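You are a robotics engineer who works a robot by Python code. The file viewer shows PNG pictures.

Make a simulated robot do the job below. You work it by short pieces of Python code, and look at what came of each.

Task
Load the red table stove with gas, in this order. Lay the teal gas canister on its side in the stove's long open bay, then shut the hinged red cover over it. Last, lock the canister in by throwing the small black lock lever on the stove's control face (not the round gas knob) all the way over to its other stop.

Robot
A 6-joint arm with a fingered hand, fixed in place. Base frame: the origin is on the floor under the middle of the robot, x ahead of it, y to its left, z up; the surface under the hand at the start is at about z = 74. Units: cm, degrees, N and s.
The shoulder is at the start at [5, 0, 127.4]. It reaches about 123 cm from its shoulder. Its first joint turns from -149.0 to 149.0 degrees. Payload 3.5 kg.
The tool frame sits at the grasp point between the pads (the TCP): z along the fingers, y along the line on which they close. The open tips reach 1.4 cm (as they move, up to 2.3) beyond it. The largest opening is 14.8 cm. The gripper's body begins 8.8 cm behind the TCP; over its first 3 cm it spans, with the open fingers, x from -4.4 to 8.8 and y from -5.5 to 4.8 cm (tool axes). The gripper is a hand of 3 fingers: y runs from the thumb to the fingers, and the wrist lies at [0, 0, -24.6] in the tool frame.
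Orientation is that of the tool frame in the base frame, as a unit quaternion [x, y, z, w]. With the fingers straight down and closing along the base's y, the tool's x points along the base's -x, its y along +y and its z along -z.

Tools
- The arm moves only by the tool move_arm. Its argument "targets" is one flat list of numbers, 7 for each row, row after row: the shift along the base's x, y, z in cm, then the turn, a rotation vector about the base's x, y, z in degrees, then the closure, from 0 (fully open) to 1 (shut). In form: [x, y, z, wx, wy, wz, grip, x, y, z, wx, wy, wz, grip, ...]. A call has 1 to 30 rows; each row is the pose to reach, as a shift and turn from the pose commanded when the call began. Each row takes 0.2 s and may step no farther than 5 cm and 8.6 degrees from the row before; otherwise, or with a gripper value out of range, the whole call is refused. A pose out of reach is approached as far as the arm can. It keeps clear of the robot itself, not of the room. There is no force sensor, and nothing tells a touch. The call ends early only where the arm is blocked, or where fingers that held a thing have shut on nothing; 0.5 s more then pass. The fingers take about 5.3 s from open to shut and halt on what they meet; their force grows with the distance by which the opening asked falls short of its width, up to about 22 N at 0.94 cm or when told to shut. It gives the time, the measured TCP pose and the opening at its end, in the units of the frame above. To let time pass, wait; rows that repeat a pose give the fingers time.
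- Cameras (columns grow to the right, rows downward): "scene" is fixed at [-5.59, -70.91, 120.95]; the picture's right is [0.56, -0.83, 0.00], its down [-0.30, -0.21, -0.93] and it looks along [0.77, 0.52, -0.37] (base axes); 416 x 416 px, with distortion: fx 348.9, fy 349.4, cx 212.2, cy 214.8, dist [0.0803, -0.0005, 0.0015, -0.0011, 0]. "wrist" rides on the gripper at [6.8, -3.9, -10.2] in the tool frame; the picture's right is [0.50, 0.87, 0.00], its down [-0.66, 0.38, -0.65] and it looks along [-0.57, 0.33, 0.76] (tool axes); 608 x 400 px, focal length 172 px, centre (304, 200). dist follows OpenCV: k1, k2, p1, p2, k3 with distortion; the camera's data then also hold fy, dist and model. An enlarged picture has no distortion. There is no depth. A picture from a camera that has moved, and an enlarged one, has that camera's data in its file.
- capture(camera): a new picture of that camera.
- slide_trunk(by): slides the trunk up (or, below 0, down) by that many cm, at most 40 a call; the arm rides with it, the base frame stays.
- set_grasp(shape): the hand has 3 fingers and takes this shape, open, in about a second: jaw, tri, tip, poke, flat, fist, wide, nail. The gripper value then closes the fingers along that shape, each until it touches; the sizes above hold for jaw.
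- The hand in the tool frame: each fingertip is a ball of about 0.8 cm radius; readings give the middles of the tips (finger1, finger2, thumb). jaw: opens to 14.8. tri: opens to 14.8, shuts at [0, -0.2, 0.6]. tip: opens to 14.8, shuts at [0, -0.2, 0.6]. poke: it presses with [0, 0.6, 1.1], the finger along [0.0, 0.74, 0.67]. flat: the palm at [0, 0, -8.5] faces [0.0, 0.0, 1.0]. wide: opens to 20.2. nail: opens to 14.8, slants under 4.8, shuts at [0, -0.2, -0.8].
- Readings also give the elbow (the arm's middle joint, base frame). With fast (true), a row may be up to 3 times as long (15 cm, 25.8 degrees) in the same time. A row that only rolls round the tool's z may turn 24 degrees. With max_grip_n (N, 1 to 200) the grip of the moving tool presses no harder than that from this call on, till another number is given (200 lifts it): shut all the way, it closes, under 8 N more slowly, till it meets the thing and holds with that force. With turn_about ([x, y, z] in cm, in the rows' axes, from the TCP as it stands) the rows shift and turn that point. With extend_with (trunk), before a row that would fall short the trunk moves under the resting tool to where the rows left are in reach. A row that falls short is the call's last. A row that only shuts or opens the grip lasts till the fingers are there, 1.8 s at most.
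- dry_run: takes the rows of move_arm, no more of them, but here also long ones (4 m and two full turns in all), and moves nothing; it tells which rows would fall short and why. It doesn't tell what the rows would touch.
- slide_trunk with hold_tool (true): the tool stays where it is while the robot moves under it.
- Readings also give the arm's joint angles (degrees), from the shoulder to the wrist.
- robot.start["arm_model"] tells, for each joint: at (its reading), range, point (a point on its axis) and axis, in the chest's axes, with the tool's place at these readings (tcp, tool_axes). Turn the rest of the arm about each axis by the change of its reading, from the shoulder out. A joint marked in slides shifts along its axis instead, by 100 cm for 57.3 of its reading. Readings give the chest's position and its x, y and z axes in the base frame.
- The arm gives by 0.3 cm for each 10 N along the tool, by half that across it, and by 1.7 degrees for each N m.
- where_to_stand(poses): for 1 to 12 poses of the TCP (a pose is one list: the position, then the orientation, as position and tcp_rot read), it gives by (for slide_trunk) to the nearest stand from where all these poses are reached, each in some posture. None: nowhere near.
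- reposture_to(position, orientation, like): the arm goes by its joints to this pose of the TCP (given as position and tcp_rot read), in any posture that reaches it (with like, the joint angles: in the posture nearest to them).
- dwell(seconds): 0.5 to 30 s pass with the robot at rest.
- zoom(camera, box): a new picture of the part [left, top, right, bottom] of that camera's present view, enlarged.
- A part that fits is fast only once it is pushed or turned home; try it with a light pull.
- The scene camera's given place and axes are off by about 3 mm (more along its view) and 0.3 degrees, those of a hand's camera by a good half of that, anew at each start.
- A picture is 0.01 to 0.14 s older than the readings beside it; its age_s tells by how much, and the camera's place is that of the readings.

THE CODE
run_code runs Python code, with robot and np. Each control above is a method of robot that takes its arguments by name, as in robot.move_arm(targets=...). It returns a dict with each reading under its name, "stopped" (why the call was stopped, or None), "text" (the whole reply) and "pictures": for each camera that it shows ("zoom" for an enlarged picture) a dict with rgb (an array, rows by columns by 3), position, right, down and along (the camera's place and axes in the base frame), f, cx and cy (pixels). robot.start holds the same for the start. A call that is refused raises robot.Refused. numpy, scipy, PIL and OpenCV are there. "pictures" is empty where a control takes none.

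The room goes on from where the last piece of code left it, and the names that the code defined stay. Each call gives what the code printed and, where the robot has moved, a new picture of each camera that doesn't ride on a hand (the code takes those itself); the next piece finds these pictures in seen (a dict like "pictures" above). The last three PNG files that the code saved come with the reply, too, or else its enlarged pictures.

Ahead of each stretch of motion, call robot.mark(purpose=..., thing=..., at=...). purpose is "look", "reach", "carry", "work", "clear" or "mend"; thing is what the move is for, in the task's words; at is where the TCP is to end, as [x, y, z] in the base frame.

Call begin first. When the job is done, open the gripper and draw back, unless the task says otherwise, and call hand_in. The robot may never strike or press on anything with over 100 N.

Request:
begin()

```text
The code runs in /workdir/runs/start0.
t: 0.0
position: [70.58, -53.05, 102.76]
tcp_rot: [0.0, 1.0, -0.001, 0.0]
grip_width: 14.79
shape: jaw
fingertips: [[7.08, 4.07, 0.57], [-7.08, 4.1, 0.62], [-0.08, -8.16, 0.62]]
joint angles: [39.0, 0.0, 9.6, 13.5, 0.0, -90.0, -129.0]
elbow: [62.74, -46.89, 127.59]
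trunk travel left (down, up): [-78.9, 18.1]
chest position: [0.07, -0.03, 127.43]
chest axes: [[1.0, -0.0004, 0.0], [0.0004, 1.0, 0.0], [0.0, 0.0, 1.0]]
at 0 s; pictures: scene
```

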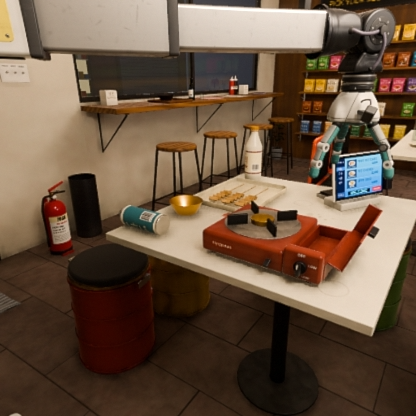

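```python
print(robot.start.keys())
print(robot.start['arm_model'])
from PIL import Image
def save(p,name,scale=1):
    im=Image.fromarray(p['rgb'])
    if scale!=1: im=im.resize((int(im.width*scale),int(im.height*scale)),Image.LANCZOS)
    im.save(name)
r=robot.capture(camera='wrist'); print(r['text']); pw0=r['pictures']['wrist']; save(pw0,'w0.png',2)
print({k:v for k,v in pw0.items() if k!='rgb'})
r=robot.zoom(camera='scene',box=[190,150,400,330]); pz0=r['pictures']['zoom']; save(pz0,'z0.png'); print({k:(v if k!='rgb' else v.shape) for k,v in pz0.items()})
r=robot.zoom(camera='scene',box=[105,175,205,260]); pz1=r['pictures']['zoom']; save(pz1,'z1.png'); print({k:(v if k!='rgb' else v.shape) for k,v in pz1.items()})
```

```text
dict_keys(['stopped', 'text', 't', 'position', 'tcp_rot', 'grip_width', 'shape', 'fingertips', 'joint angles', 'elbow', 'trunk travel left (down, up)', 'chest position', 'chest axes', 'pictures', 'arm_model'])
{'at': [39.01, 0.0, 9.6, 13.5, 0.0, -90.0, -128.99], 'range': [[-147.0, 147.0], [0.0, 0.0], [0.0, 16.0], [0.0, 16.0], [-164.0, 164.0], [-115.0, 115.0], [-172.0, 172.0]], 'point': [[5.0, 0.01, -10.99], [5.0, 0.01, 0.01], [42.88, -30.69, 0.01], [62.75, -46.78, 0.01], [62.75, -46.78, 0.01], [70.52, -53.08, 0.01], [70.52, -53.08, -6.49]], 'axis': [[0.0, 0.0, -1.0], [0.0, 0.0, 0.0], [0.777, -0.6295, 0.0001], [0.777, -0.6295, 0.0001], [0.777, -0.6295, 0.0001], [-0.6295, -0.777, 0.0001], [0.0, -0.0001, -1.0]], 'slides': [False, False, True, True, False, False, False], 'tcp': [70.52, -53.08, -24.56], 'tool_axes': [[-1.0, 0.0004, 0.0], [0.0004, 1.0, -0.0001], [0.0, -0.0001, -1.0]]}
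taken
{'position': array([ 63.65, -57.07, 113.03]), 'right': array([-5.004e-01,  8.657e-01, -3.000e-04]), 'down': array([0.6557, 0.3792, 0.6529]), 'along': array([ 0.5654,  0.3266, -0.7575]), 'f': 172.4, 'cx': 304.0, 'cy': 200.0, 'age_s': 0.025}
{'position': array([ -5.59, -70.91, 120.95]), 'right': array([ 0.5627, -0.8267,  0.    ]), 'down': array([-0.3037, -0.2067, -0.9301]), 'along': array([ 0.7689,  0.5234, -0.3674]), 'f': 704.2, 'cx': 44.6, 'cy': 158.1, 'age_s': 0.021, 'rgb': (416, 416, 3)}
{'position': array([ -5.59, -70.91, 120.95]), 'right': array([ 0.5627, -0.8267,  0.    ]), 'down': array([-0.3037, -0.2067, -0.9301]), 'along': array([ 0.7689,  0.5234, -0.3674]), 'f': 1464.2, 'cx': 446.1, 'cy': 196.7, 'age_s': 0.021, 'rgb': (416, 416, 3)}
at 0 s; pictures: w0.png, z0.png, z1.png
```

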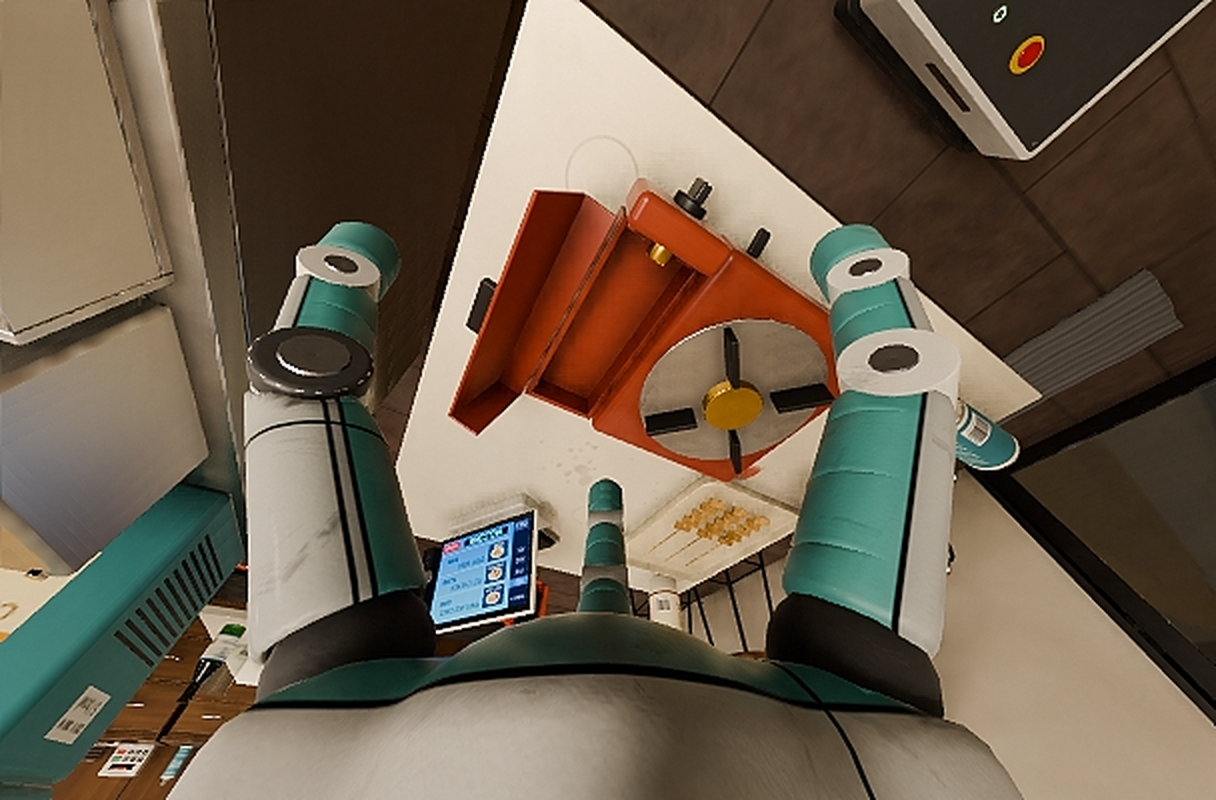

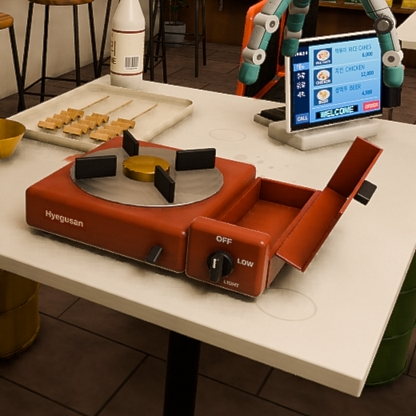

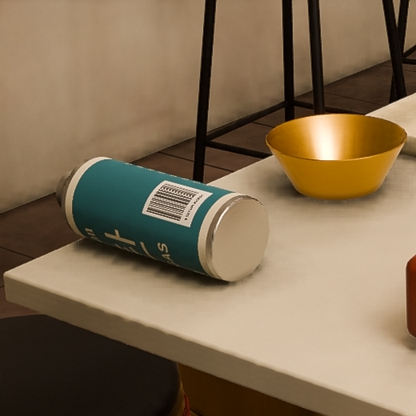

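```python
def Z(cam,box,name,scale=2):
    r=robot.zoom(camera=cam,box=box); p=r['pictures']['zoom']; save(p,name,scale); print(name,{k:(v if k!='rgb' else v.shape) for k,v in p.items()}); return p
pz2=Z('scene',[255,220,335,300],'z2.png')
pz3=Z('scene',[295,190,395,290],'z3.png')
pw1=Z('wrist',[215,70,415,250],'w1.png')
```

```text
z2.png {'position': array([ -5.59, -70.91, 120.95]), 'right': array([ 0.5627, -0.8267,  0.    ]), 'down': array([-0.3037, -0.2067, -0.9301]), 'along': array([ 0.7689,  0.5234, -0.3674]), 'f': 1828.4, 'cx': -222.7, 'cy': -26.8, 'age_s': 0.021, 'rgb': (416, 416, 3)}
z3.png {'position': array([ -5.59, -70.91, 120.95]), 'right': array([ 0.5627, -0.8267,  0.    ]), 'down': array([-0.3037, -0.2067, -0.9301]), 'along': array([ 0.7689,  0.5234, -0.3674]), 'f': 1464.2, 'cx': -340.7, 'cy': 103.5, 'age_s': 0.021, 'rgb': (416, 416, 3)}
w1.png {'position': array([ 63.65, -57.07, 113.03]), 'right': array([-5.004e-01,  8.657e-01, -3.000e-04]), 'down': array([0.6557, 0.3792, 0.6529]), 'along': array([ 0.5654,  0.3266, -0.7575]), 'f': 383.1, 'cx': 279.6, 'cy': 288.9, 'age_s': 0.025, 'rgb': (400, 608, 3)}
at 0 s; pictures: z2.png, z3.png, w1.png
```

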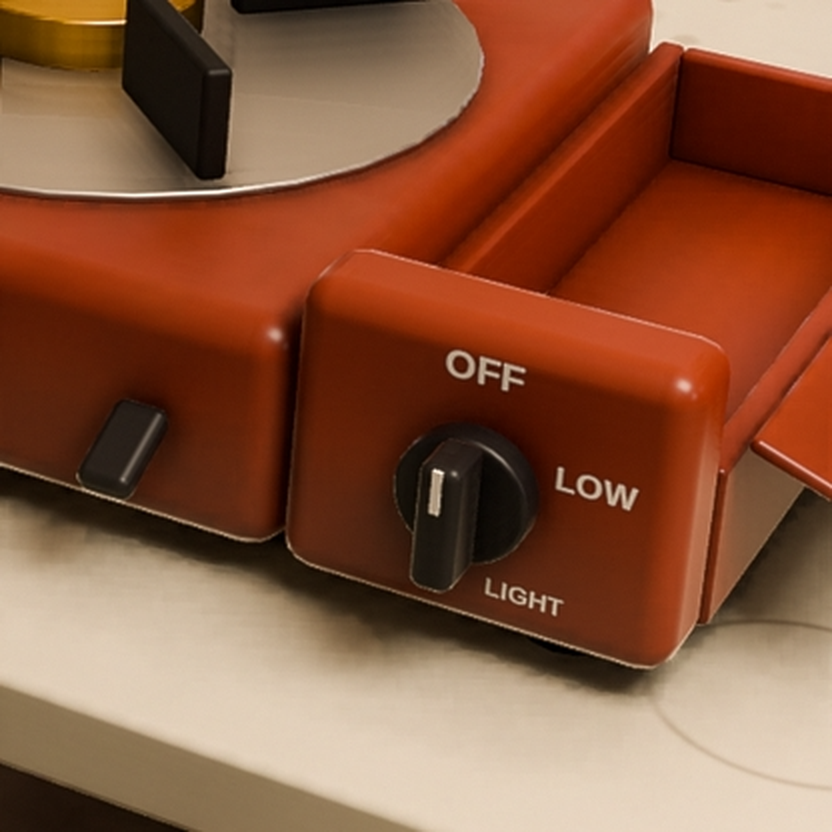

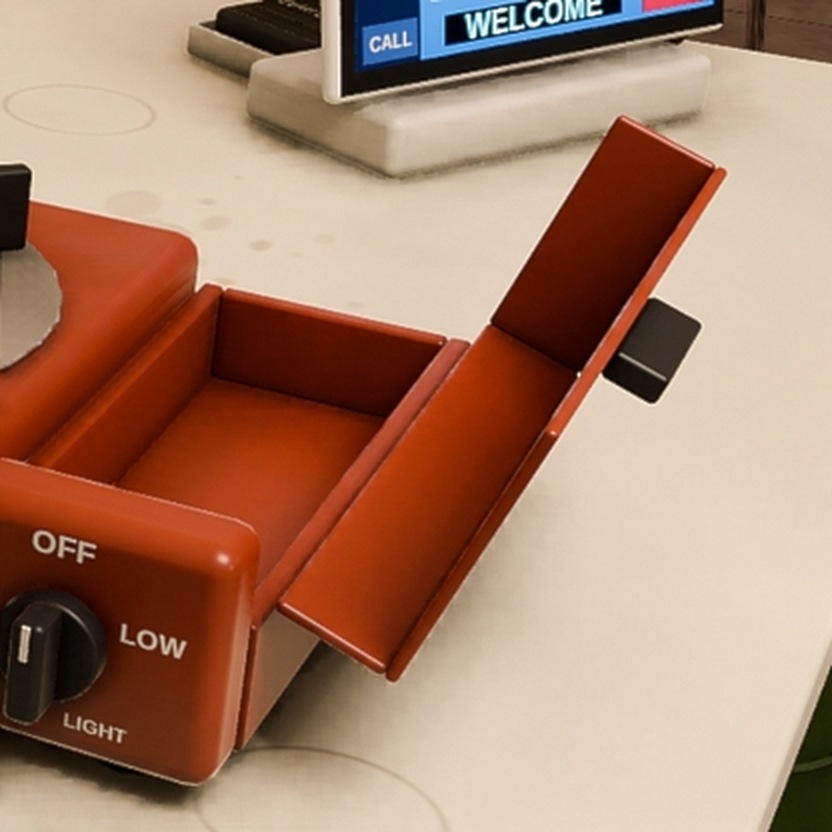

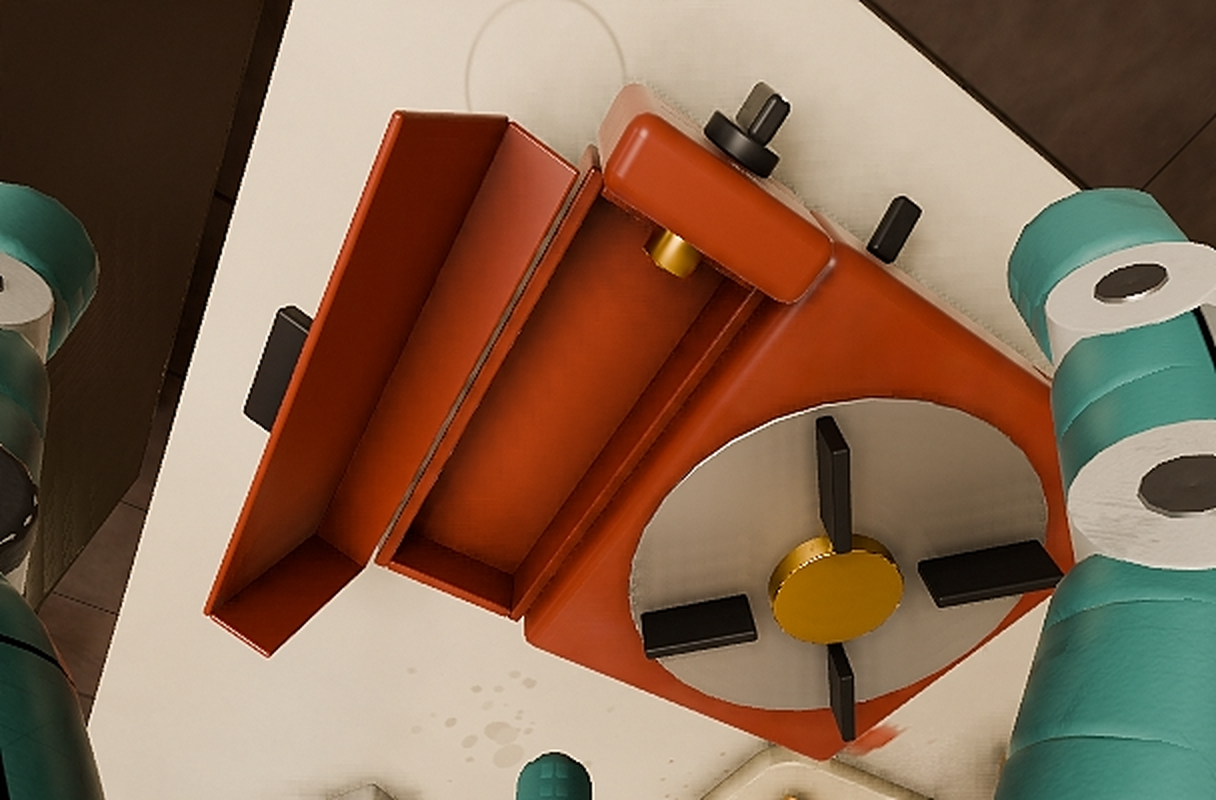

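```python
def ray(p,u,v,s=2):
    u=u/s; v=v/s
    d=np.array(p['along'])+np.array(p['right'])*(u-p['cx'])/p['f']+np.array(p['down'])*(v-p['cy'])/p['f']
    return np.array(p['position'],float), d/np.linalg.norm(d)
def tri(*rays):
    A=np.zeros((3,3));b=np.zeros(3)
    for o,d in rays:
        M=np.eye(3)-np.outer(d,d);A+=M;b+=M@o
    x=np.linalg.solve(A,b)
    return x,[round(float(np.linalg.norm(np.cross(x-o,d))),2) for o,d in rays]
def onz(r,z):
    o,d=r; return o+d*(z-o[2])/d[2]
def proj(p,X,s=2):
    d=np.array(X)-p['position']; z=d@p['along']
    return np.array([(d@p['right'])/z*p['f']+p['cx'],(d@p['down'])/z*p['f']+p['cy']])*s
np.set_printoptions(precision=2,suppress=True)
pairs={'cover far free corner (top plate)':((722,170),(207,612)),
'cover far end plate corner':((620,117),(268,657)),
'cover far hinge corner':((493,322),(364,567)),
'cover near hinge corner':((281,606),(578,170)),
'cover near bend':((392,678),(508,118)),
'cover near free':((553,433),(397,113)),
'bay far inner floor':((213,376),(513,573)),
'bay far inner top':((222,290),(511,612)),
'bay far outer top':((445,340),(389,564)),
}
for k,(a,b) in pairs.items():
    print(k,*tri(ray(pz3,*a),ray(pw1,*b)))
print('lever tip',*tri(ray(pz2,103,478),ray(pw1,908,201)))
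print('lever base',*tri(ray(pz2,143,406),ray(pw1,882,256)))
print('knob',*tri(ray(pz2,437,468),ray(pw1,782,99)))
pw2=Z('wrist',[330,80,400,140],'w2.png')
pw3=Z('wrist',[455,180,535,250],'w3.png')
pz4=Z('scene',[112,190,182,245],'z4.png')
```

```text
cover far free corner (top plate) [ 92.39 -58.84  87.58] [0.14, 0.14]
cover far end plate corner [ 92.68 -55.59  88.63] [0.19, 0.19]
cover far hinge corner [ 92.49 -52.7   80.65] [0.12, 0.12]
cover near hinge corner [ 69.7  -52.6   80.18] [0.13, 0.13]
cover near bend [ 69.73 -55.77  78.92] [0.08, 0.08]
cover near free [ 69.71 -58.87  87.32] [0.14, 0.14]
bay far inner floor [ 92.13 -43.73  76.35] [0.23, 0.23]
bay far inner top [ 92.39 -43.58  79.6 ] [0.21, 0.21]
bay far outer top [ 92.48 -51.33  79.62] [0.21, 0.21]
lever tip [ 64.12 -39.28  77.57] [0.21, 0.21]
lever base [ 66.29 -39.14  78.52] [0.12, 0.12]
knob [ 63.9  -47.36  80.57] [0.2, 0.2]
w2.png {'position': array([ 63.65, -57.07, 113.03]), 'right': array([-0.5 ,  0.87, -0.  ]), 'down': array([0.66, 0.38, 0.65]), 'along': array([ 0.57,  0.33, -0.76]), 'f': 1149.4, 'cx': -102.7, 'cy': 800.0, 'age_s': 0.025, 'rgb': (400, 608, 3)}
w3.png {'position': array([ 63.65, -57.07, 113.03]), 'right': array([-0.5 ,  0.87, -0.  ]), 'down': array([0.66, 0.38, 0.65]), 'along': array([ 0.57,  0.33, -0.76]), 'f': 985.2, 'cx': -787.4, 'cy': 114.3, 'age_s': 0.025, 'rgb': (400, 608, 3)}
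z4.png {'position': array([ -5.59, -70.91, 120.95]), 'right': array([ 0.56, -0.83,  0.  ]), 'down': array([-0.3 , -0.21, -0.93]), 'along': array([ 0.77,  0.52, -0.37]), 'f': 2095.4, 'cx': 597.2, 'cy': 191.9, 'age_s': 0.021, 'rgb': (416, 416, 3)}
at 0 s; pictures: w2.png, w3.png, z4.png
```

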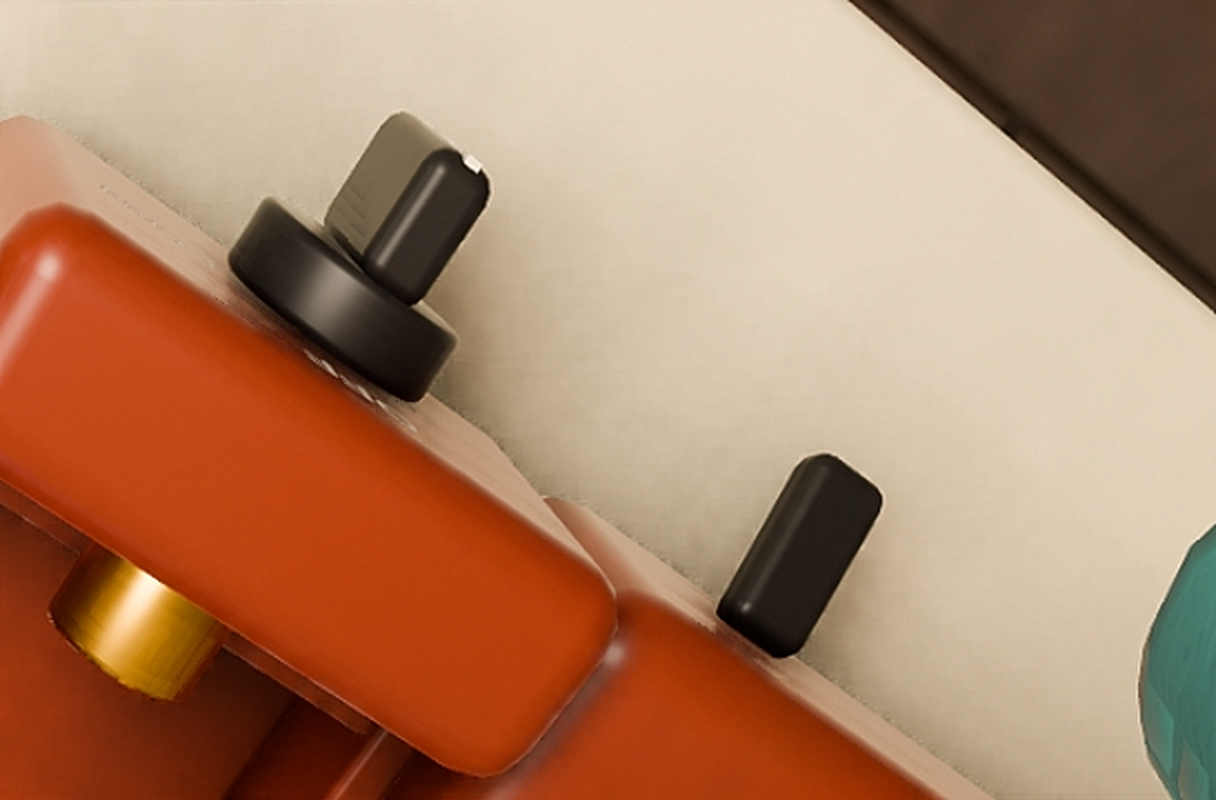

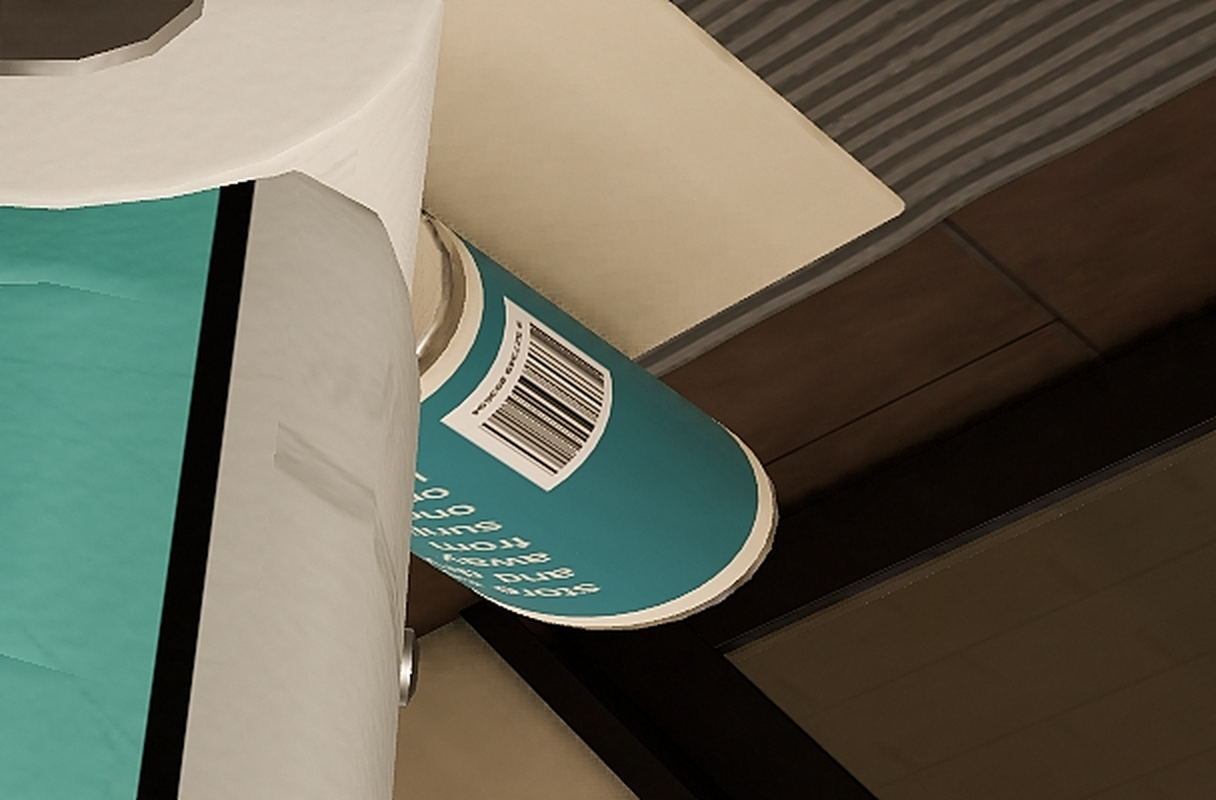

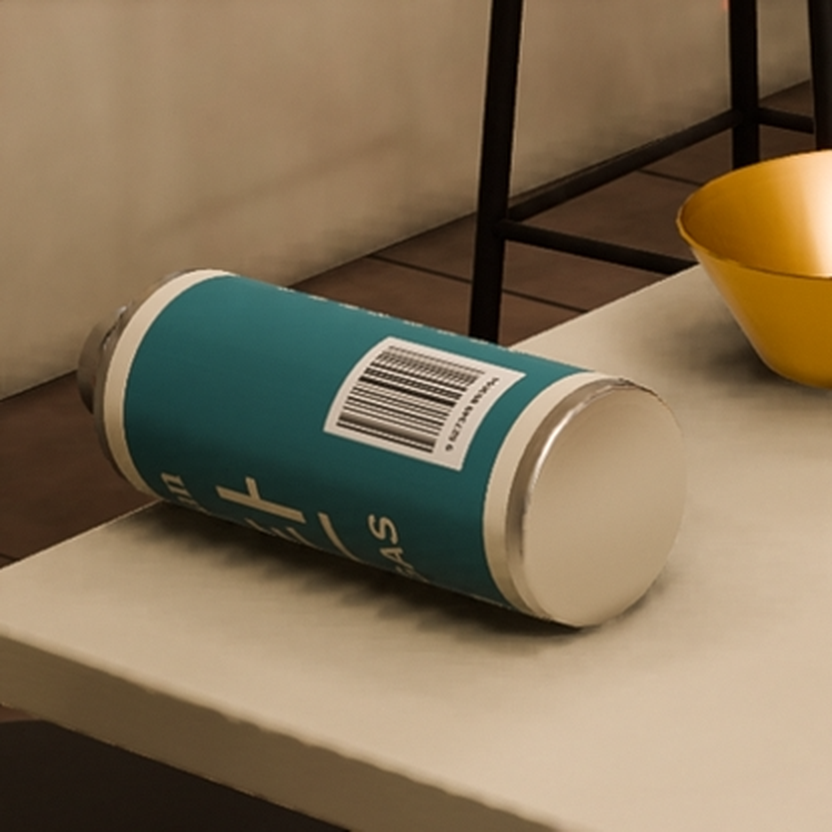

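```python
print('table corner',*tri(ray(pz1,4,273,1),ray(pw3,905,207)))
print('barcode c1',*tri(ray(pz4,325,431),ray(pw3,611,371)))
print('barcode c2',*tri(ray(pz4,389,337),ray(pw3,548,491)))
print('barcode c3',*tri(ray(pz4,526,374),ray(pw3,441,420)))
print('barcode c4',*tri(ray(pz4,461,470),ray(pw3,505,297)))
for n,a,b in [('base +y',(120,402),(788,650)),('base -y',(163,412),(735,610)),('tip -y',(125,482),(825,458)),('tip +y',(82,470),(880,497))]:
    print(n,*tri(ray(pz2,*a),ray(pw2,*b)))
pz5=Z('scene',[255,250,285,280],'z5.png')
# fit canister: bottom disc + silhouette lines
from scipy.optimize import least_squares
disc=[(523,530),(530,480),(555,425),(590,393),(625,384),(660,397),(682,435),(687,480),(675,545),(640,600),(585,626),(545,608),(527,570)]
sil_s=[(240,277),(400,320),(580,368),(170,502),(330,553),(500,605)]
sil_w=[(470,243),(600,335),(720,420),(420,560),(470,595)]
def res(q):
    c=np.array([q[0],q[1],q[2]]); a=np.array([np.cos(q[3]),np.sin(q[3]),0]); R=q[4]; out=[]
    for u,v in disc:
        o,d=ray(pz4,u,v); t=((c-o)@a)/(d@a); out.append(np.linalg.norm(o+t*d-c)-(R-0.05))
    for p,L in ((pz4,sil_s),(pw3,sil_w)):
        for u,v in L:
            o,d=ray(p,u,v); n=np.cross(d,a); n/=np.linalg.norm(n); out.append(abs((c-o)@n)-R)
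    return out
s=least_squares(res,[68,-3,77.4,np.pi/2,3.3]); print(s.x,np.degrees(s.x[3]),np.round(s.fun,2))
```

```text
table corner [60.01 14.81 74.13] [0.04, 0.04]
barcode c1 [66.42  5.95 78.99] [0.03, 0.03]
barcode c2 [69.13  6.08 80.74] [0.05, 0.05]
barcode c3 [69.1   1.1  80.77] [0.07, 0.07]
barcode c4 [66.43  1.05 79.  ] [0.05, 0.05]
base +y [ 66.27 -38.58  78.44] [0.16, 0.16]
base -y [ 66.23 -39.71  78.54] [0.16, 0.16]
tip -y [ 64.14 -39.75  77.67] [0.11, 0.11]
tip +y [ 64.12 -38.65  77.64] [0.12, 0.12]
z5.png {'position': array([ -5.59, -70.91, 120.95]), 'right': array([ 0.56, -0.83,  0.  ]), 'down': array([-0.3 , -0.21, -0.93]), 'along': array([ 0.77,  0.52, -0.37]), 'f': 4860.8, 'cx': -594.3, 'cy': -487.1, 'age_s': 0.021, 'rgb': (416, 416, 3)}
[69.48 -1.11 77.48  1.58  3.34] 90.2513229271699 [-0.07  0.    0.09  0.04 -0.03 -0.03 -0.05 -0.06  0.04  0.03 -0.04 -0.05
 -0.08 -0.06 -0.05 -0.04 -0.01  0.01 -0.02  0.07  0.06  0.05  0.04  0.15]
at 0 s; pictures: z5.png
```

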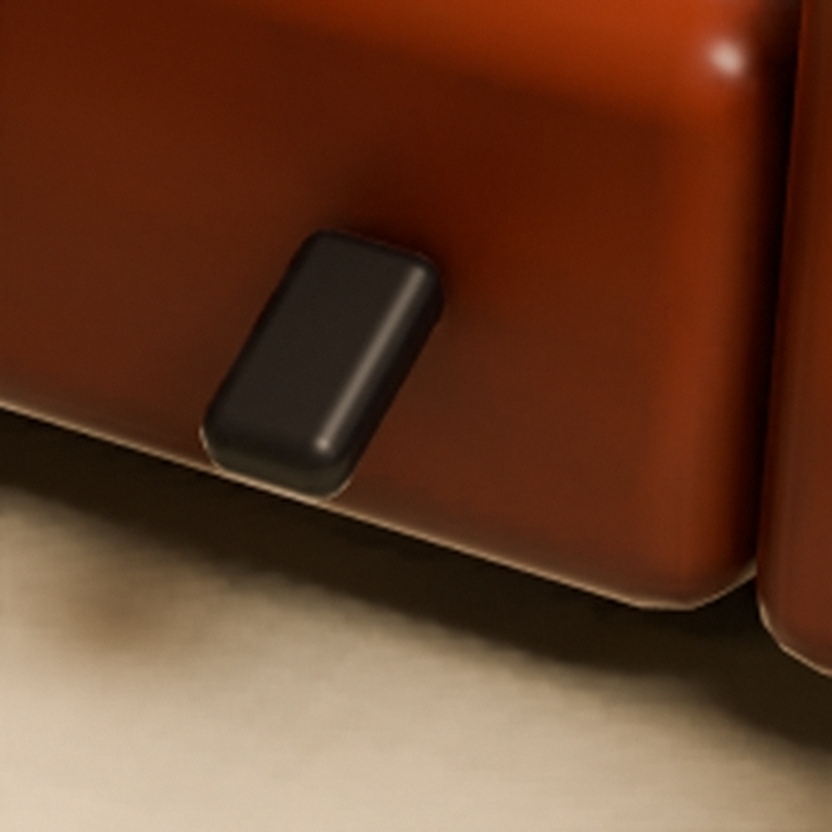

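```python
pz6=Z('scene',[295,70,415,200],'z6.png')
pz7=Z('scene',[285,200,355,270],'z7.png')
pw4=Z('wrist',[250,150,340,225],'w4.png')
# canister length
def ony_axis(p,u,v,off):
    # closest point on line parallel to can axis
    o,d=ray(p,u,v); c=np.array([69.48,-1.11,77.48])+off; a=np.array([0,1.,0])
    x,_=tri((o,d),(c,a)); return x,_
o,d=ray(pz4,200,400); n=np.cross(d,[0,1,0]); n/=np.linalg.norm(n); print(n)
print('teal end',ony_axis(pz4,232,275,n*3.34),'body end',ony_axis(pz4,205,268,n*3.34))
m=np.cross([0,1,0],n); m*=-np.sign(m@d); print(m)
print('teal end',ony_axis(pz4,128,385,m*3.34),'white end',ony_axis(pz4,108,378,m*3.34),'metal end',ony_axis(pz4,98,375,m*3.34),'collar',ony_axis(pz4,78,362,m*1.7))
print(robot.dry_run(targets=[0,58,-22,0,0,-90,0.1])['text'])
```

```text
z6.png {'position': array([ -5.59, -70.91, 120.95]), 'right': array([ 0.56, -0.83,  0.  ]), 'down': array([-0.3 , -0.21, -0.93]), 'along': array([ 0.77,  0.52, -0.37]), 'f': 1135.2, 'cx': -247.1, 'cy': 463.3, 'age_s': 0.021, 'rgb': (416, 416, 3)}
z7.png {'position': array([ -5.59, -70.91, 120.95]), 'right': array([ 0.56, -0.83,  0.  ]), 'down': array([-0.3 , -0.21, -0.93]), 'along': array([ 0.77,  0.52, -0.37]), 'f': 2088.1, 'cx': -431.1, 'cy': 88.1, 'age_s': 0.021, 'rgb': (416, 416, 3)}
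w4.png {'position': array([ 63.65, -57.07, 113.03]), 'right': array([-0.5 ,  0.87, -0.  ]), 'down': array([0.66, 0.38, 0.65]), 'along': array([ 0.57,  0.33, -0.76]), 'f': 919.5, 'cx': 352.0, 'cy': 266.7, 'age_s': 0.025, 'rgb': (400, 608, 3)}
[ 0.5  -0.    0.86]
teal end (array([71.15, 14.22, 80.32]), [0.04, 0.04]) body end (array([71.14, 15.3 , 80.32]), [0.05, 0.05])
[-0.86 -0.    0.5 ]
teal end (array([66.46, 13.42, 78.93]), [0.28, 0.28]) white end (array([66.46, 14.23, 78.94]), [0.26, 0.26]) metal end (array([66.46, 14.63, 78.94]), [0.26, 0.26]) collar (array([67.93, 17.21, 78.19]), [0.17, 0.17])
would fall short: row 1 (row 1: the arm can't take that pose from this posture; short by 61.8 cm and 89.0 degrees; no clear posture reaches the last pose from here; with extend_with the robot looks for a place from which the rows are in reach)
fingertips at the last pose, as now bent (base frame): [[74.6, 12.0, 80.2], [74.6, -2.2, 80.2], [62.3, 4.9, 80.2]]
at 0 s; pictures: scene, z6.png, z7.png, w4.png
```

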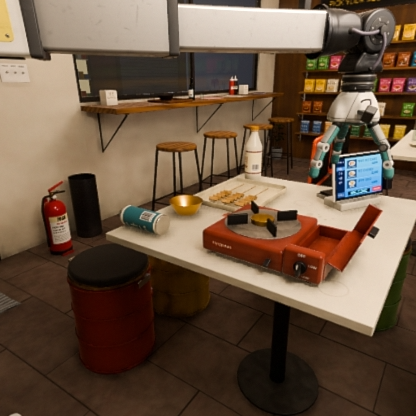

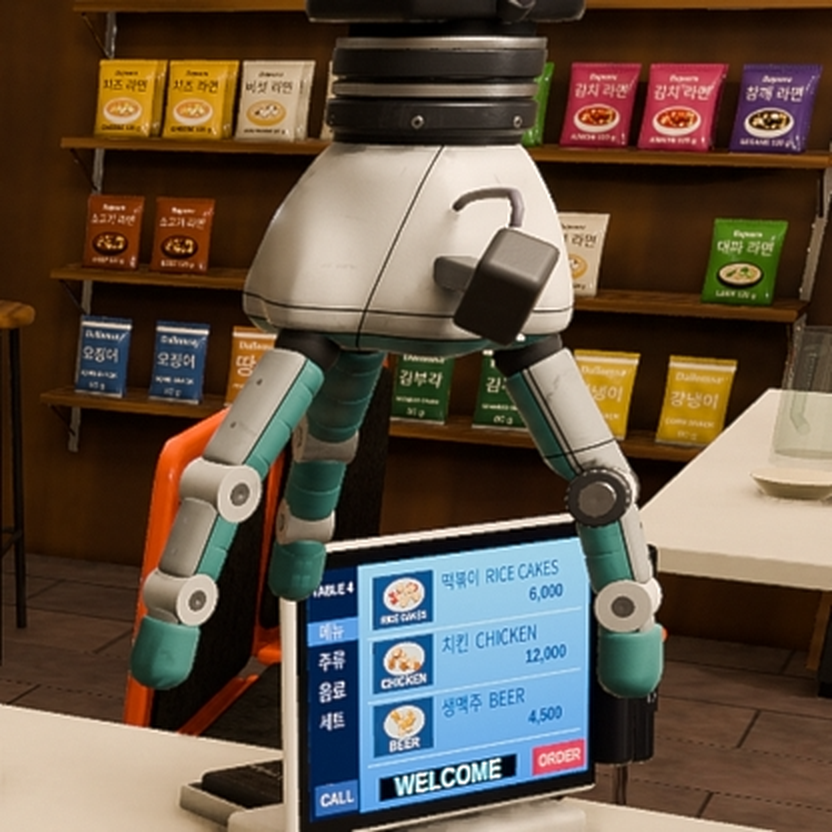

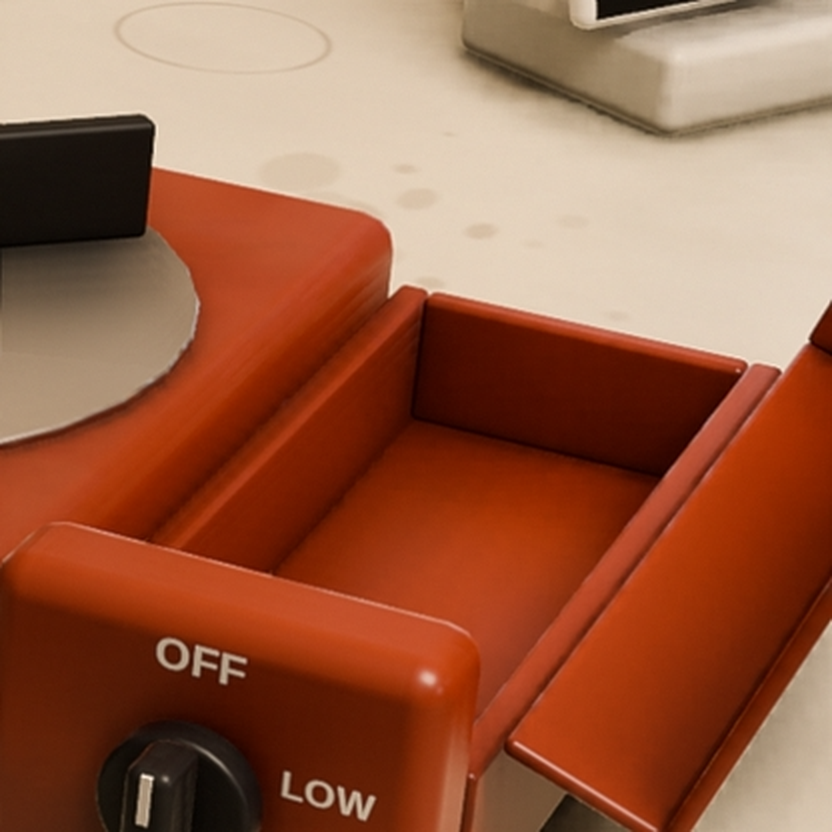

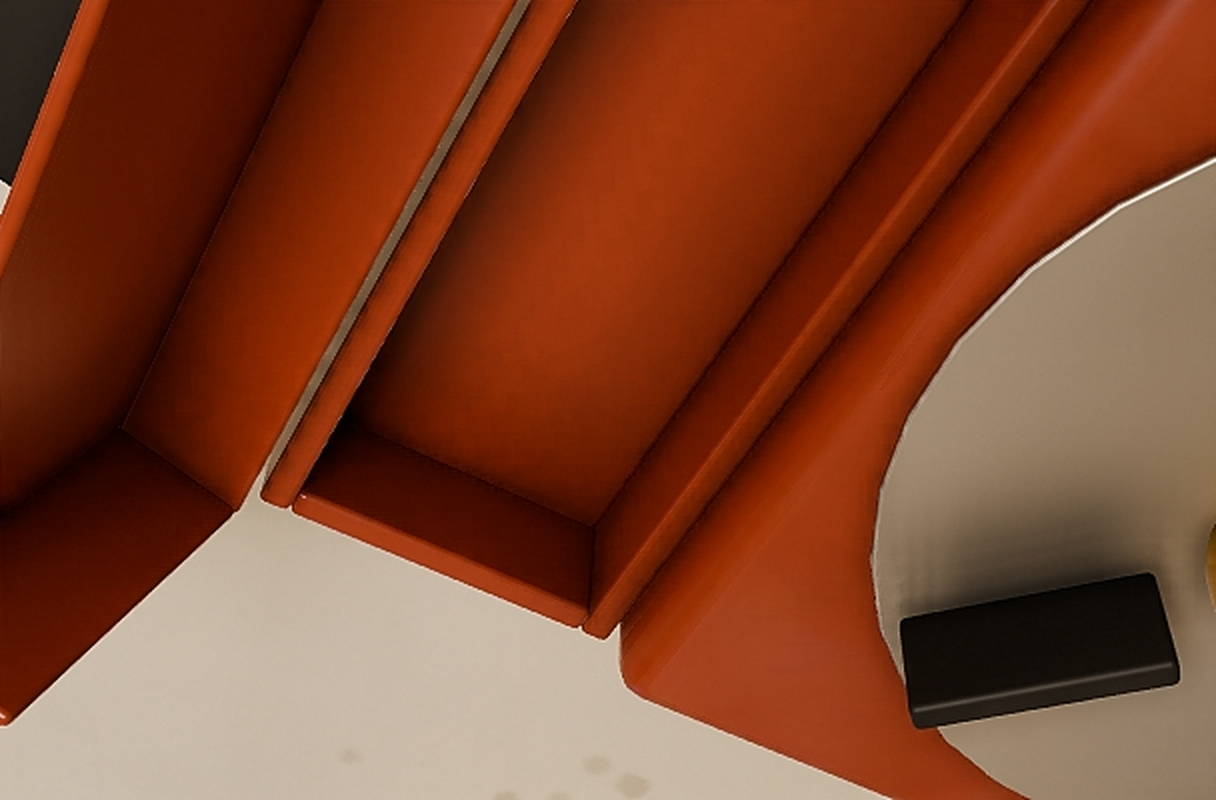

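```python
for dz in [0,-2,-4,-6,-8,-12,4,8]:
    print(dz,robot.dry_run(targets=[0,58,dz,0,0,-90,0.1])['text'].split('\n')[0])
for n,a,b in [('floor corner',(413,417),(594,527)),('top inner corner',(427,300),(585,612)),('top outer inner corner',(746,372),(300,494)),('outer wall far corner',(781,370),(261,497)),('inner wall far corner',(403,286),(606,639)),('body corner',(375,220),(636,690)),('support top',(150,118),(915,724)),('support bottom',(146,236),(902,621)),('cover hinge',(811,343),(234,511))]:
    print(n,*tri(ray(pz7,*a),ray(pw4,*b)))
print('block top corner near -y',*tri(ray(pz2,690,370),ray(pw2,60,235)))
print('socket end',onz(ray(pw2,110,660),79.7),onz(ray(pw2,50,610),79.7),onz(ray(pw2,175,698),79.7))
print('walls near',onz(ray(pw1,602,175),79.6),onz(ray(pw1,756,290),79.6),onz(ray(pw4,578,0),79.6),onz(ray(pw4,1055,0),79.6),onz(ray(pw4,1092,0),79.6))
print('tab',*tri(ray(pz3,668,383),ray(pw1,278,310)),*tri(ray(pz3,702,324),ray(pw1,245,410)))
```

```text
0 every row is in reach
-2 would fall short: row 1 (row 1: the arm can't take that pose from this posture; short by 48.2 cm and 75.0 degrees; no clear posture reaches the last pose from here; with extend_with the robot looks for a place from which the rows are in reach)
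-4 would fall short: row 1 (row 1: the arm can't take that pose from this posture; short by 53.4 cm and 82.0 degrees; no clear posture reaches the last pose from here; with extend_with the robot looks for a place from which the rows are in reach)
-6 would fall short: row 1 (row 1: the arm can't take that pose from this posture; short by 55.9 cm and 86.0 degrees; no clear posture reaches the last pose from here; with extend_with the robot looks for a place from which the rows are in reach)
-8 would fall short: row 1 (row 1: the arm can't take that pose from this posture; short by 57.4 cm and 88.0 degrees; no clear posture reaches the last pose from here; with extend_with the robot looks for a place from which the rows are in reach)
-12 would fall short: row 1 (row 1: the arm can't take that pose from this posture; short by 58.0 cm and 88.0 degrees; no clear posture reaches the last pose from here; with extend_with the robot looks for a place from which the rows are in reach)
4 would fall short: row 1 (row 1: the arm can't take that pose from this posture; short by 55.7 cm and 86.0 degrees; no clear posture reaches the last pose from here; with extend_with the robot looks for a place from which the rows are in reach)
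8 would fall short: row 1 (row 1: the arm can't take that pose from this posture; short by 57.4 cm and 88.0 degrees; no clear posture reaches the last pose from here; with extend_with the robot looks for a place from which the rows are in reach)
floor corner [ 92.35 -43.63  76.26] [0.2, 0.2]
top inner corner [ 92.48 -43.61  79.42] [0.23, 0.23]
top outer inner corner [ 92.34 -51.36  79.53] [0.14, 0.14]
outer wall far corner [ 92.82 -52.09  79.58] [0.18, 0.18]
inner wall far corner [ 93.07 -42.76  79.41] [0.19, 0.19]
body corner [ 92.76 -41.98  81.12] [0.21, 0.21]
support top [ 87.39 -37.74  84.65] [0.16, 0.16]
support bottom [ 87.08 -38.02  81.71] [0.15, 0.15]
cover hinge [ 92.78 -52.64  80.46] [0.15, 0.15]
block top corner near -y [ 66.72 -51.7   83.12] [0.11, 0.11]
socket end [ 71.09 -47.63  79.7 ] [ 70.95 -48.74  79.7 ] [ 71.06 -46.51  79.7 ]
walls near [ 69.5  -51.74  79.6 ] [ 70.   -43.52  79.6 ] [ 78.11 -51.52  79.6 ] [ 73.52 -43.59  79.6 ] [ 73.17 -42.97  79.6 ]
tab [ 77.84 -60.31  86.03] [0.15, 0.15] [ 82.28 -60.3   86.22] [0.1, 0.1]
at 0 s; pictures: scene
```

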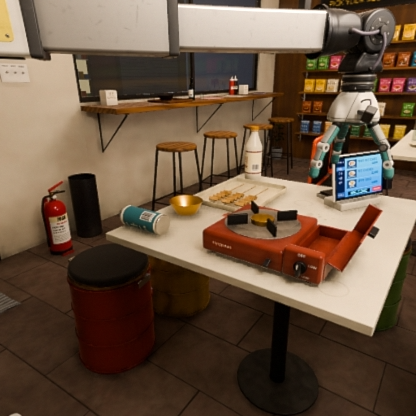

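```python
from scipy.spatial.transform import Rotation as Rot
def ease(n,ramp=0.3):
    t=(np.arange(n)+0.5)/n
    v=np.minimum(1,np.minimum(t,1-t)/ramp); v=np.sin(v*np.pi/2)
    return np.cumsum(v)/v.sum()
last=robot.start
def show(r):
    global last
    last=r
    Rm=Rot.from_quat(r['tcp_rot']); 
    print('stopped',r['stopped'],'| t',r['t'],'pos',r['position'],'rot',r['tcp_rot'],'w',r['grip_width'],'\n tips',r['fingertips'],'\n tips world',(Rm.apply(r['fingertips'])+r['position']).round(2).tolist(),'\n joints',r['joint angles'],'chest',r['chest position'])
tgt=np.array([69.46+1.31,7.3,102.76])
d=tgt-np.array(last['position']); d[2]=0
rows=[]
for s_ in ease(17):
    rows+= [*(d*s_),0,0,-90*s_,0.18*s_]
robot.mark(purpose='reach',thing='teal gas canister',at=[70.8,7.3,80.2])
r=robot.move_arm(targets=[float(x) for x in rows]); show(r); print(r['text'])
pa0=robot.capture(camera='wrist')['pictures']['wrist']; save(pa0,'a0.png',2)
```

```text
stopped None | t 1.7 pos [70.33, -36.61, 102.73] rot [0.215, 0.977, 0.0, 0.0] w 13.87 
 tips [[6.67, 3.77, 0.7], [-6.6, 3.85, 0.76], [-0.02, -7.71, 0.59]] 
 tips world [[65.86, -30.39, 102.03], [77.94, -35.89, 101.97], [67.11, -43.62, 102.14]] 
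 joints [29.3, 0.0, 7.0, 10.7, 0.1, -90.0, -94.4] chest [0.08, -0.04, 127.43]
t: 1.7
position: [70.33, -36.61, 102.73]
tcp_rot: [0.215, 0.977, 0.0, 0.0]
grip_width: 13.87
shape: jaw
fingertips: [[6.67, 3.77, 0.7], [-6.6, 3.85, 0.76], [-0.02, -7.71, 0.59]]
joint angles: [29.3, 0.0, 7.0, 10.7, 0.1, -90.0, -94.4]
elbow: [61.64, -31.84, 127.58]
out of reach, approached as far as the arm can: row 6 (row 6: the arm can't take that pose from this posture; short by 2.4 cm and 3.0 degrees)
joints allow a turn about the tool's z of: [260.0, -70.0]
trunk travel left (down, up): [-78.9, 18.1]
chest position: [0.08, -0.04, 127.43]
chest axes: [[1.0, -0.0001, 0.0], [0.0001, 1.0, 0.0002], [0.0, -0.0002, 1.0]]
at 2 s; pictures: scene, a0.png
```

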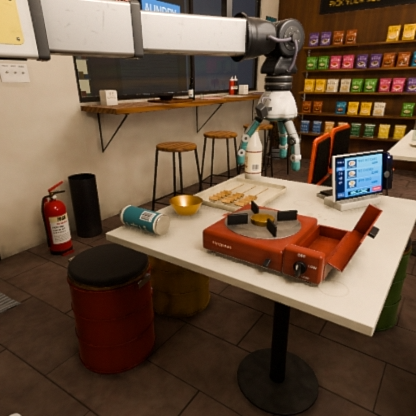

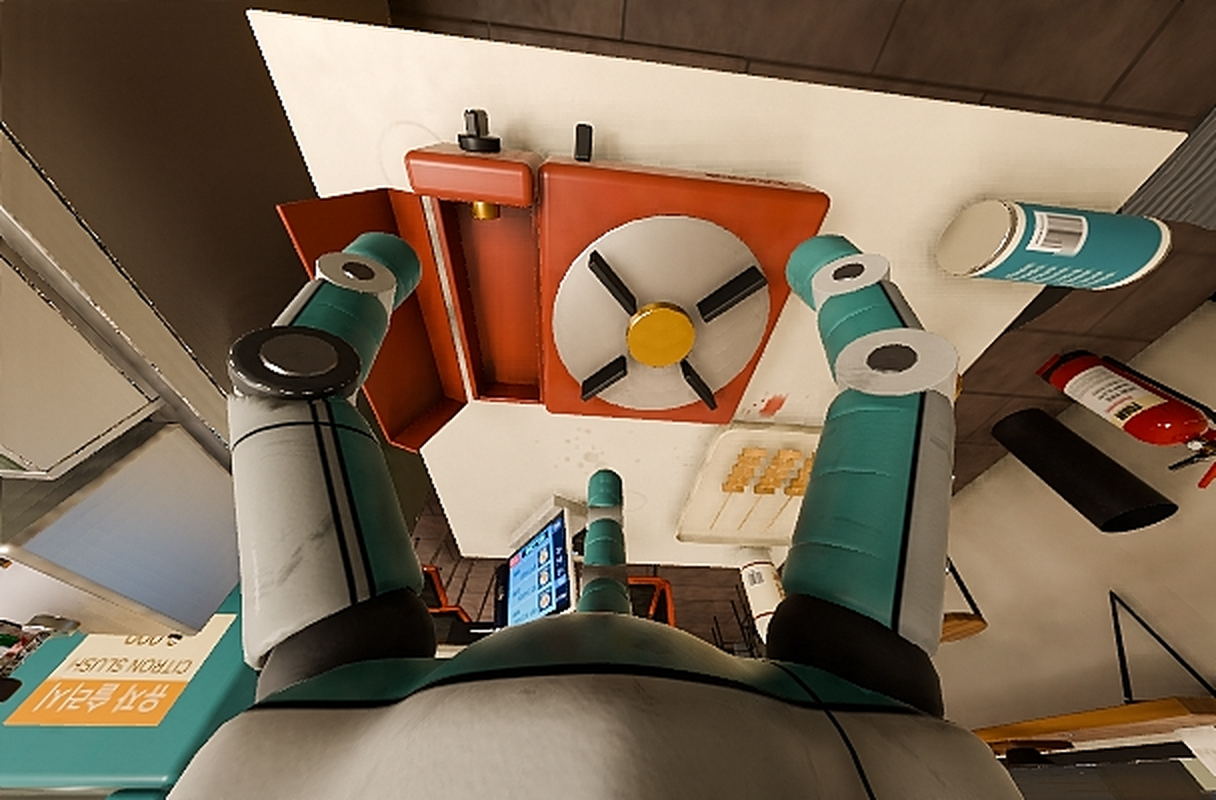

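```python
R0=Rot.from_quat([0,1,0,0])
def Ryaw(a): return Rot.from_euler('z',a,degrees=True)*R0
def line_rows(p1,R1,g0,g1,n,ramp=0.3,keepz=True):
    p0=np.array(last['position']); Rc=Rot.from_quat(last['tcp_rot'])
    d=np.array(p1,float)-p0
    rv=(R1*Rc.inv()).as_rotvec(degrees=True)
    if keepz: d[2]=0; rv[:2]=0
    rows=[]
    for s_ in ease(n,ramp): rows+=[*(d*s_),*(rv*s_),g0+(g1-g0)*s_]
    return [float(x) for x in rows]
for n in [12,13,14,16,18,22,26,30]:
    rows=line_rows(tgt,Ryaw(-90),0.06,0.18,n)
    print(n,robot.dry_run(targets=rows)['text'].split('\n')[0])
pa1=Z('wrist',[195,45,315,125],'a1.png')
pa2=Z('wrist',[180,150,300,230],'a2.png')
pa3=Z('wrist',[465,80,595,165],'a3.png')
```

```text
12 would fall short: row 2, 3, 4, 5, 6, 7, 8, 9, 10, 11, 12 (row 2: the arm can't take that pose from this posture; short by 1.0 cm and 1.0 degrees; no clear posture reaches the last pose from here; with extend_with the robot looks for a place from which the rows are in reach)
13 would fall short: row 2, 3, 4, 5, 6, 7, 8, 9, 10, 11, 12, 13 (row 2: the arm can't take that pose from this posture; short by 1.3 cm and 2.0 degrees; no clear posture reaches the last pose from here; with extend_with the robot looks for a place from which the rows are in reach)
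14 would fall short: row 2, 3, 4, 5, 6, 7, 8, 9, 10, 11, 12, 13, 14 (row 2: the arm can't take that pose from this posture; short by 1.1 cm and 2.0 degrees; no clear posture reaches the last pose from here; with extend_with the robot looks for a place from which the rows are in reach)
16 would fall short: row 3, 4, 5, 6, 7, 8, 9, 10, 11, 12, 13, 14, 15, 16 (row 3: the arm can't take that pose from this posture; short by 2.6 cm and 4.0 degrees; no clear posture reaches the last pose from here; with extend_with the robot looks for a place from which the rows are in reach)
18 would fall short: row 3, 4, 5, 6, 7, 8, 9, 10, 11, 12, 13, 14, 15, 16, 17, 18 (row 3: the arm can't take that pose from this posture; short by 2.1 cm and 3.0 degrees; no clear posture reaches the last pose from here; with extend_with the robot looks for a place from which the rows are in reach)
22 would fall short: row 3, 4, 5, 6, 7, 8, 9, 10, 11, 12, 13, 14, 15, 16, 17, 18, 19, 20, 21, 22 (row 3: the arm can't take that pose from this posture; short by 1.5 cm and 2.0 degrees; no clear posture reaches the last pose from here; with extend_with the robot looks for a place from which the rows are in reach)
26 would fall short: row 4, 5, 6, 7, 8, 9, 10, 11, 12, 13, 14, 15, 16, 17, 18, 19, 20, 21, 22, 23, 24, 25, 26 (row 4: the arm can't take that pose from this posture; short by 1.5 cm and 2.0 degrees; no clear posture reaches the last pose from here; with extend_with the robot looks for a place from which the rows are in reach)
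30 would fall short: row 3, 4, 5, 6, 7, 8, 9, 10, 11, 12, 13, 14, 15, 16, 17, 18, 19, 20, 21, 22, 23, 24, 25, 26, 27, 28, 29, 30 (row 3: the arm can't take that pose from this posture; short by 0.9 cm and 1.0 degrees; no clear posture reaches the last pose from here; with extend_with the robot looks for a place from which the rows are in reach)
a1.png {'position': array([ 62.55, -37.36, 113.03]), 'right': array([-0.09,  1.  ,  0.  ]), 'down': array([0.75, 0.07, 0.65]), 'along': array([ 0.65,  0.06, -0.76]), 'f': 862.0, 'cx': 549.0, 'cy': 775.0, 'age_s': 0.053, 'rgb': (400, 608, 3)}
a2.png {'position': array([ 62.55, -37.36, 113.03]), 'right': array([-0.09,  1.  ,  0.  ]), 'down': array([0.75, 0.07, 0.65]), 'along': array([ 0.65,  0.06, -0.76]), 'f': 862.0, 'cx': 624.0, 'cy': 250.0, 'age_s': 0.053, 'rgb': (400, 608, 3)}
a3.png {'position': array([ 62.55, -37.36, 113.03]), 'right': array([-0.09,  1.  ,  0.  ]), 'down': array([0.75, 0.07, 0.65]), 'along': array([ 0.65,  0.06, -0.76]), 'f': 806.3, 'cx': -753.0, 'cy': 562.5, 'age_s': 0.053, 'rgb': (400, 608, 3)}
at 2 s; pictures: scene, a1.png, a2.png, a3.png
```

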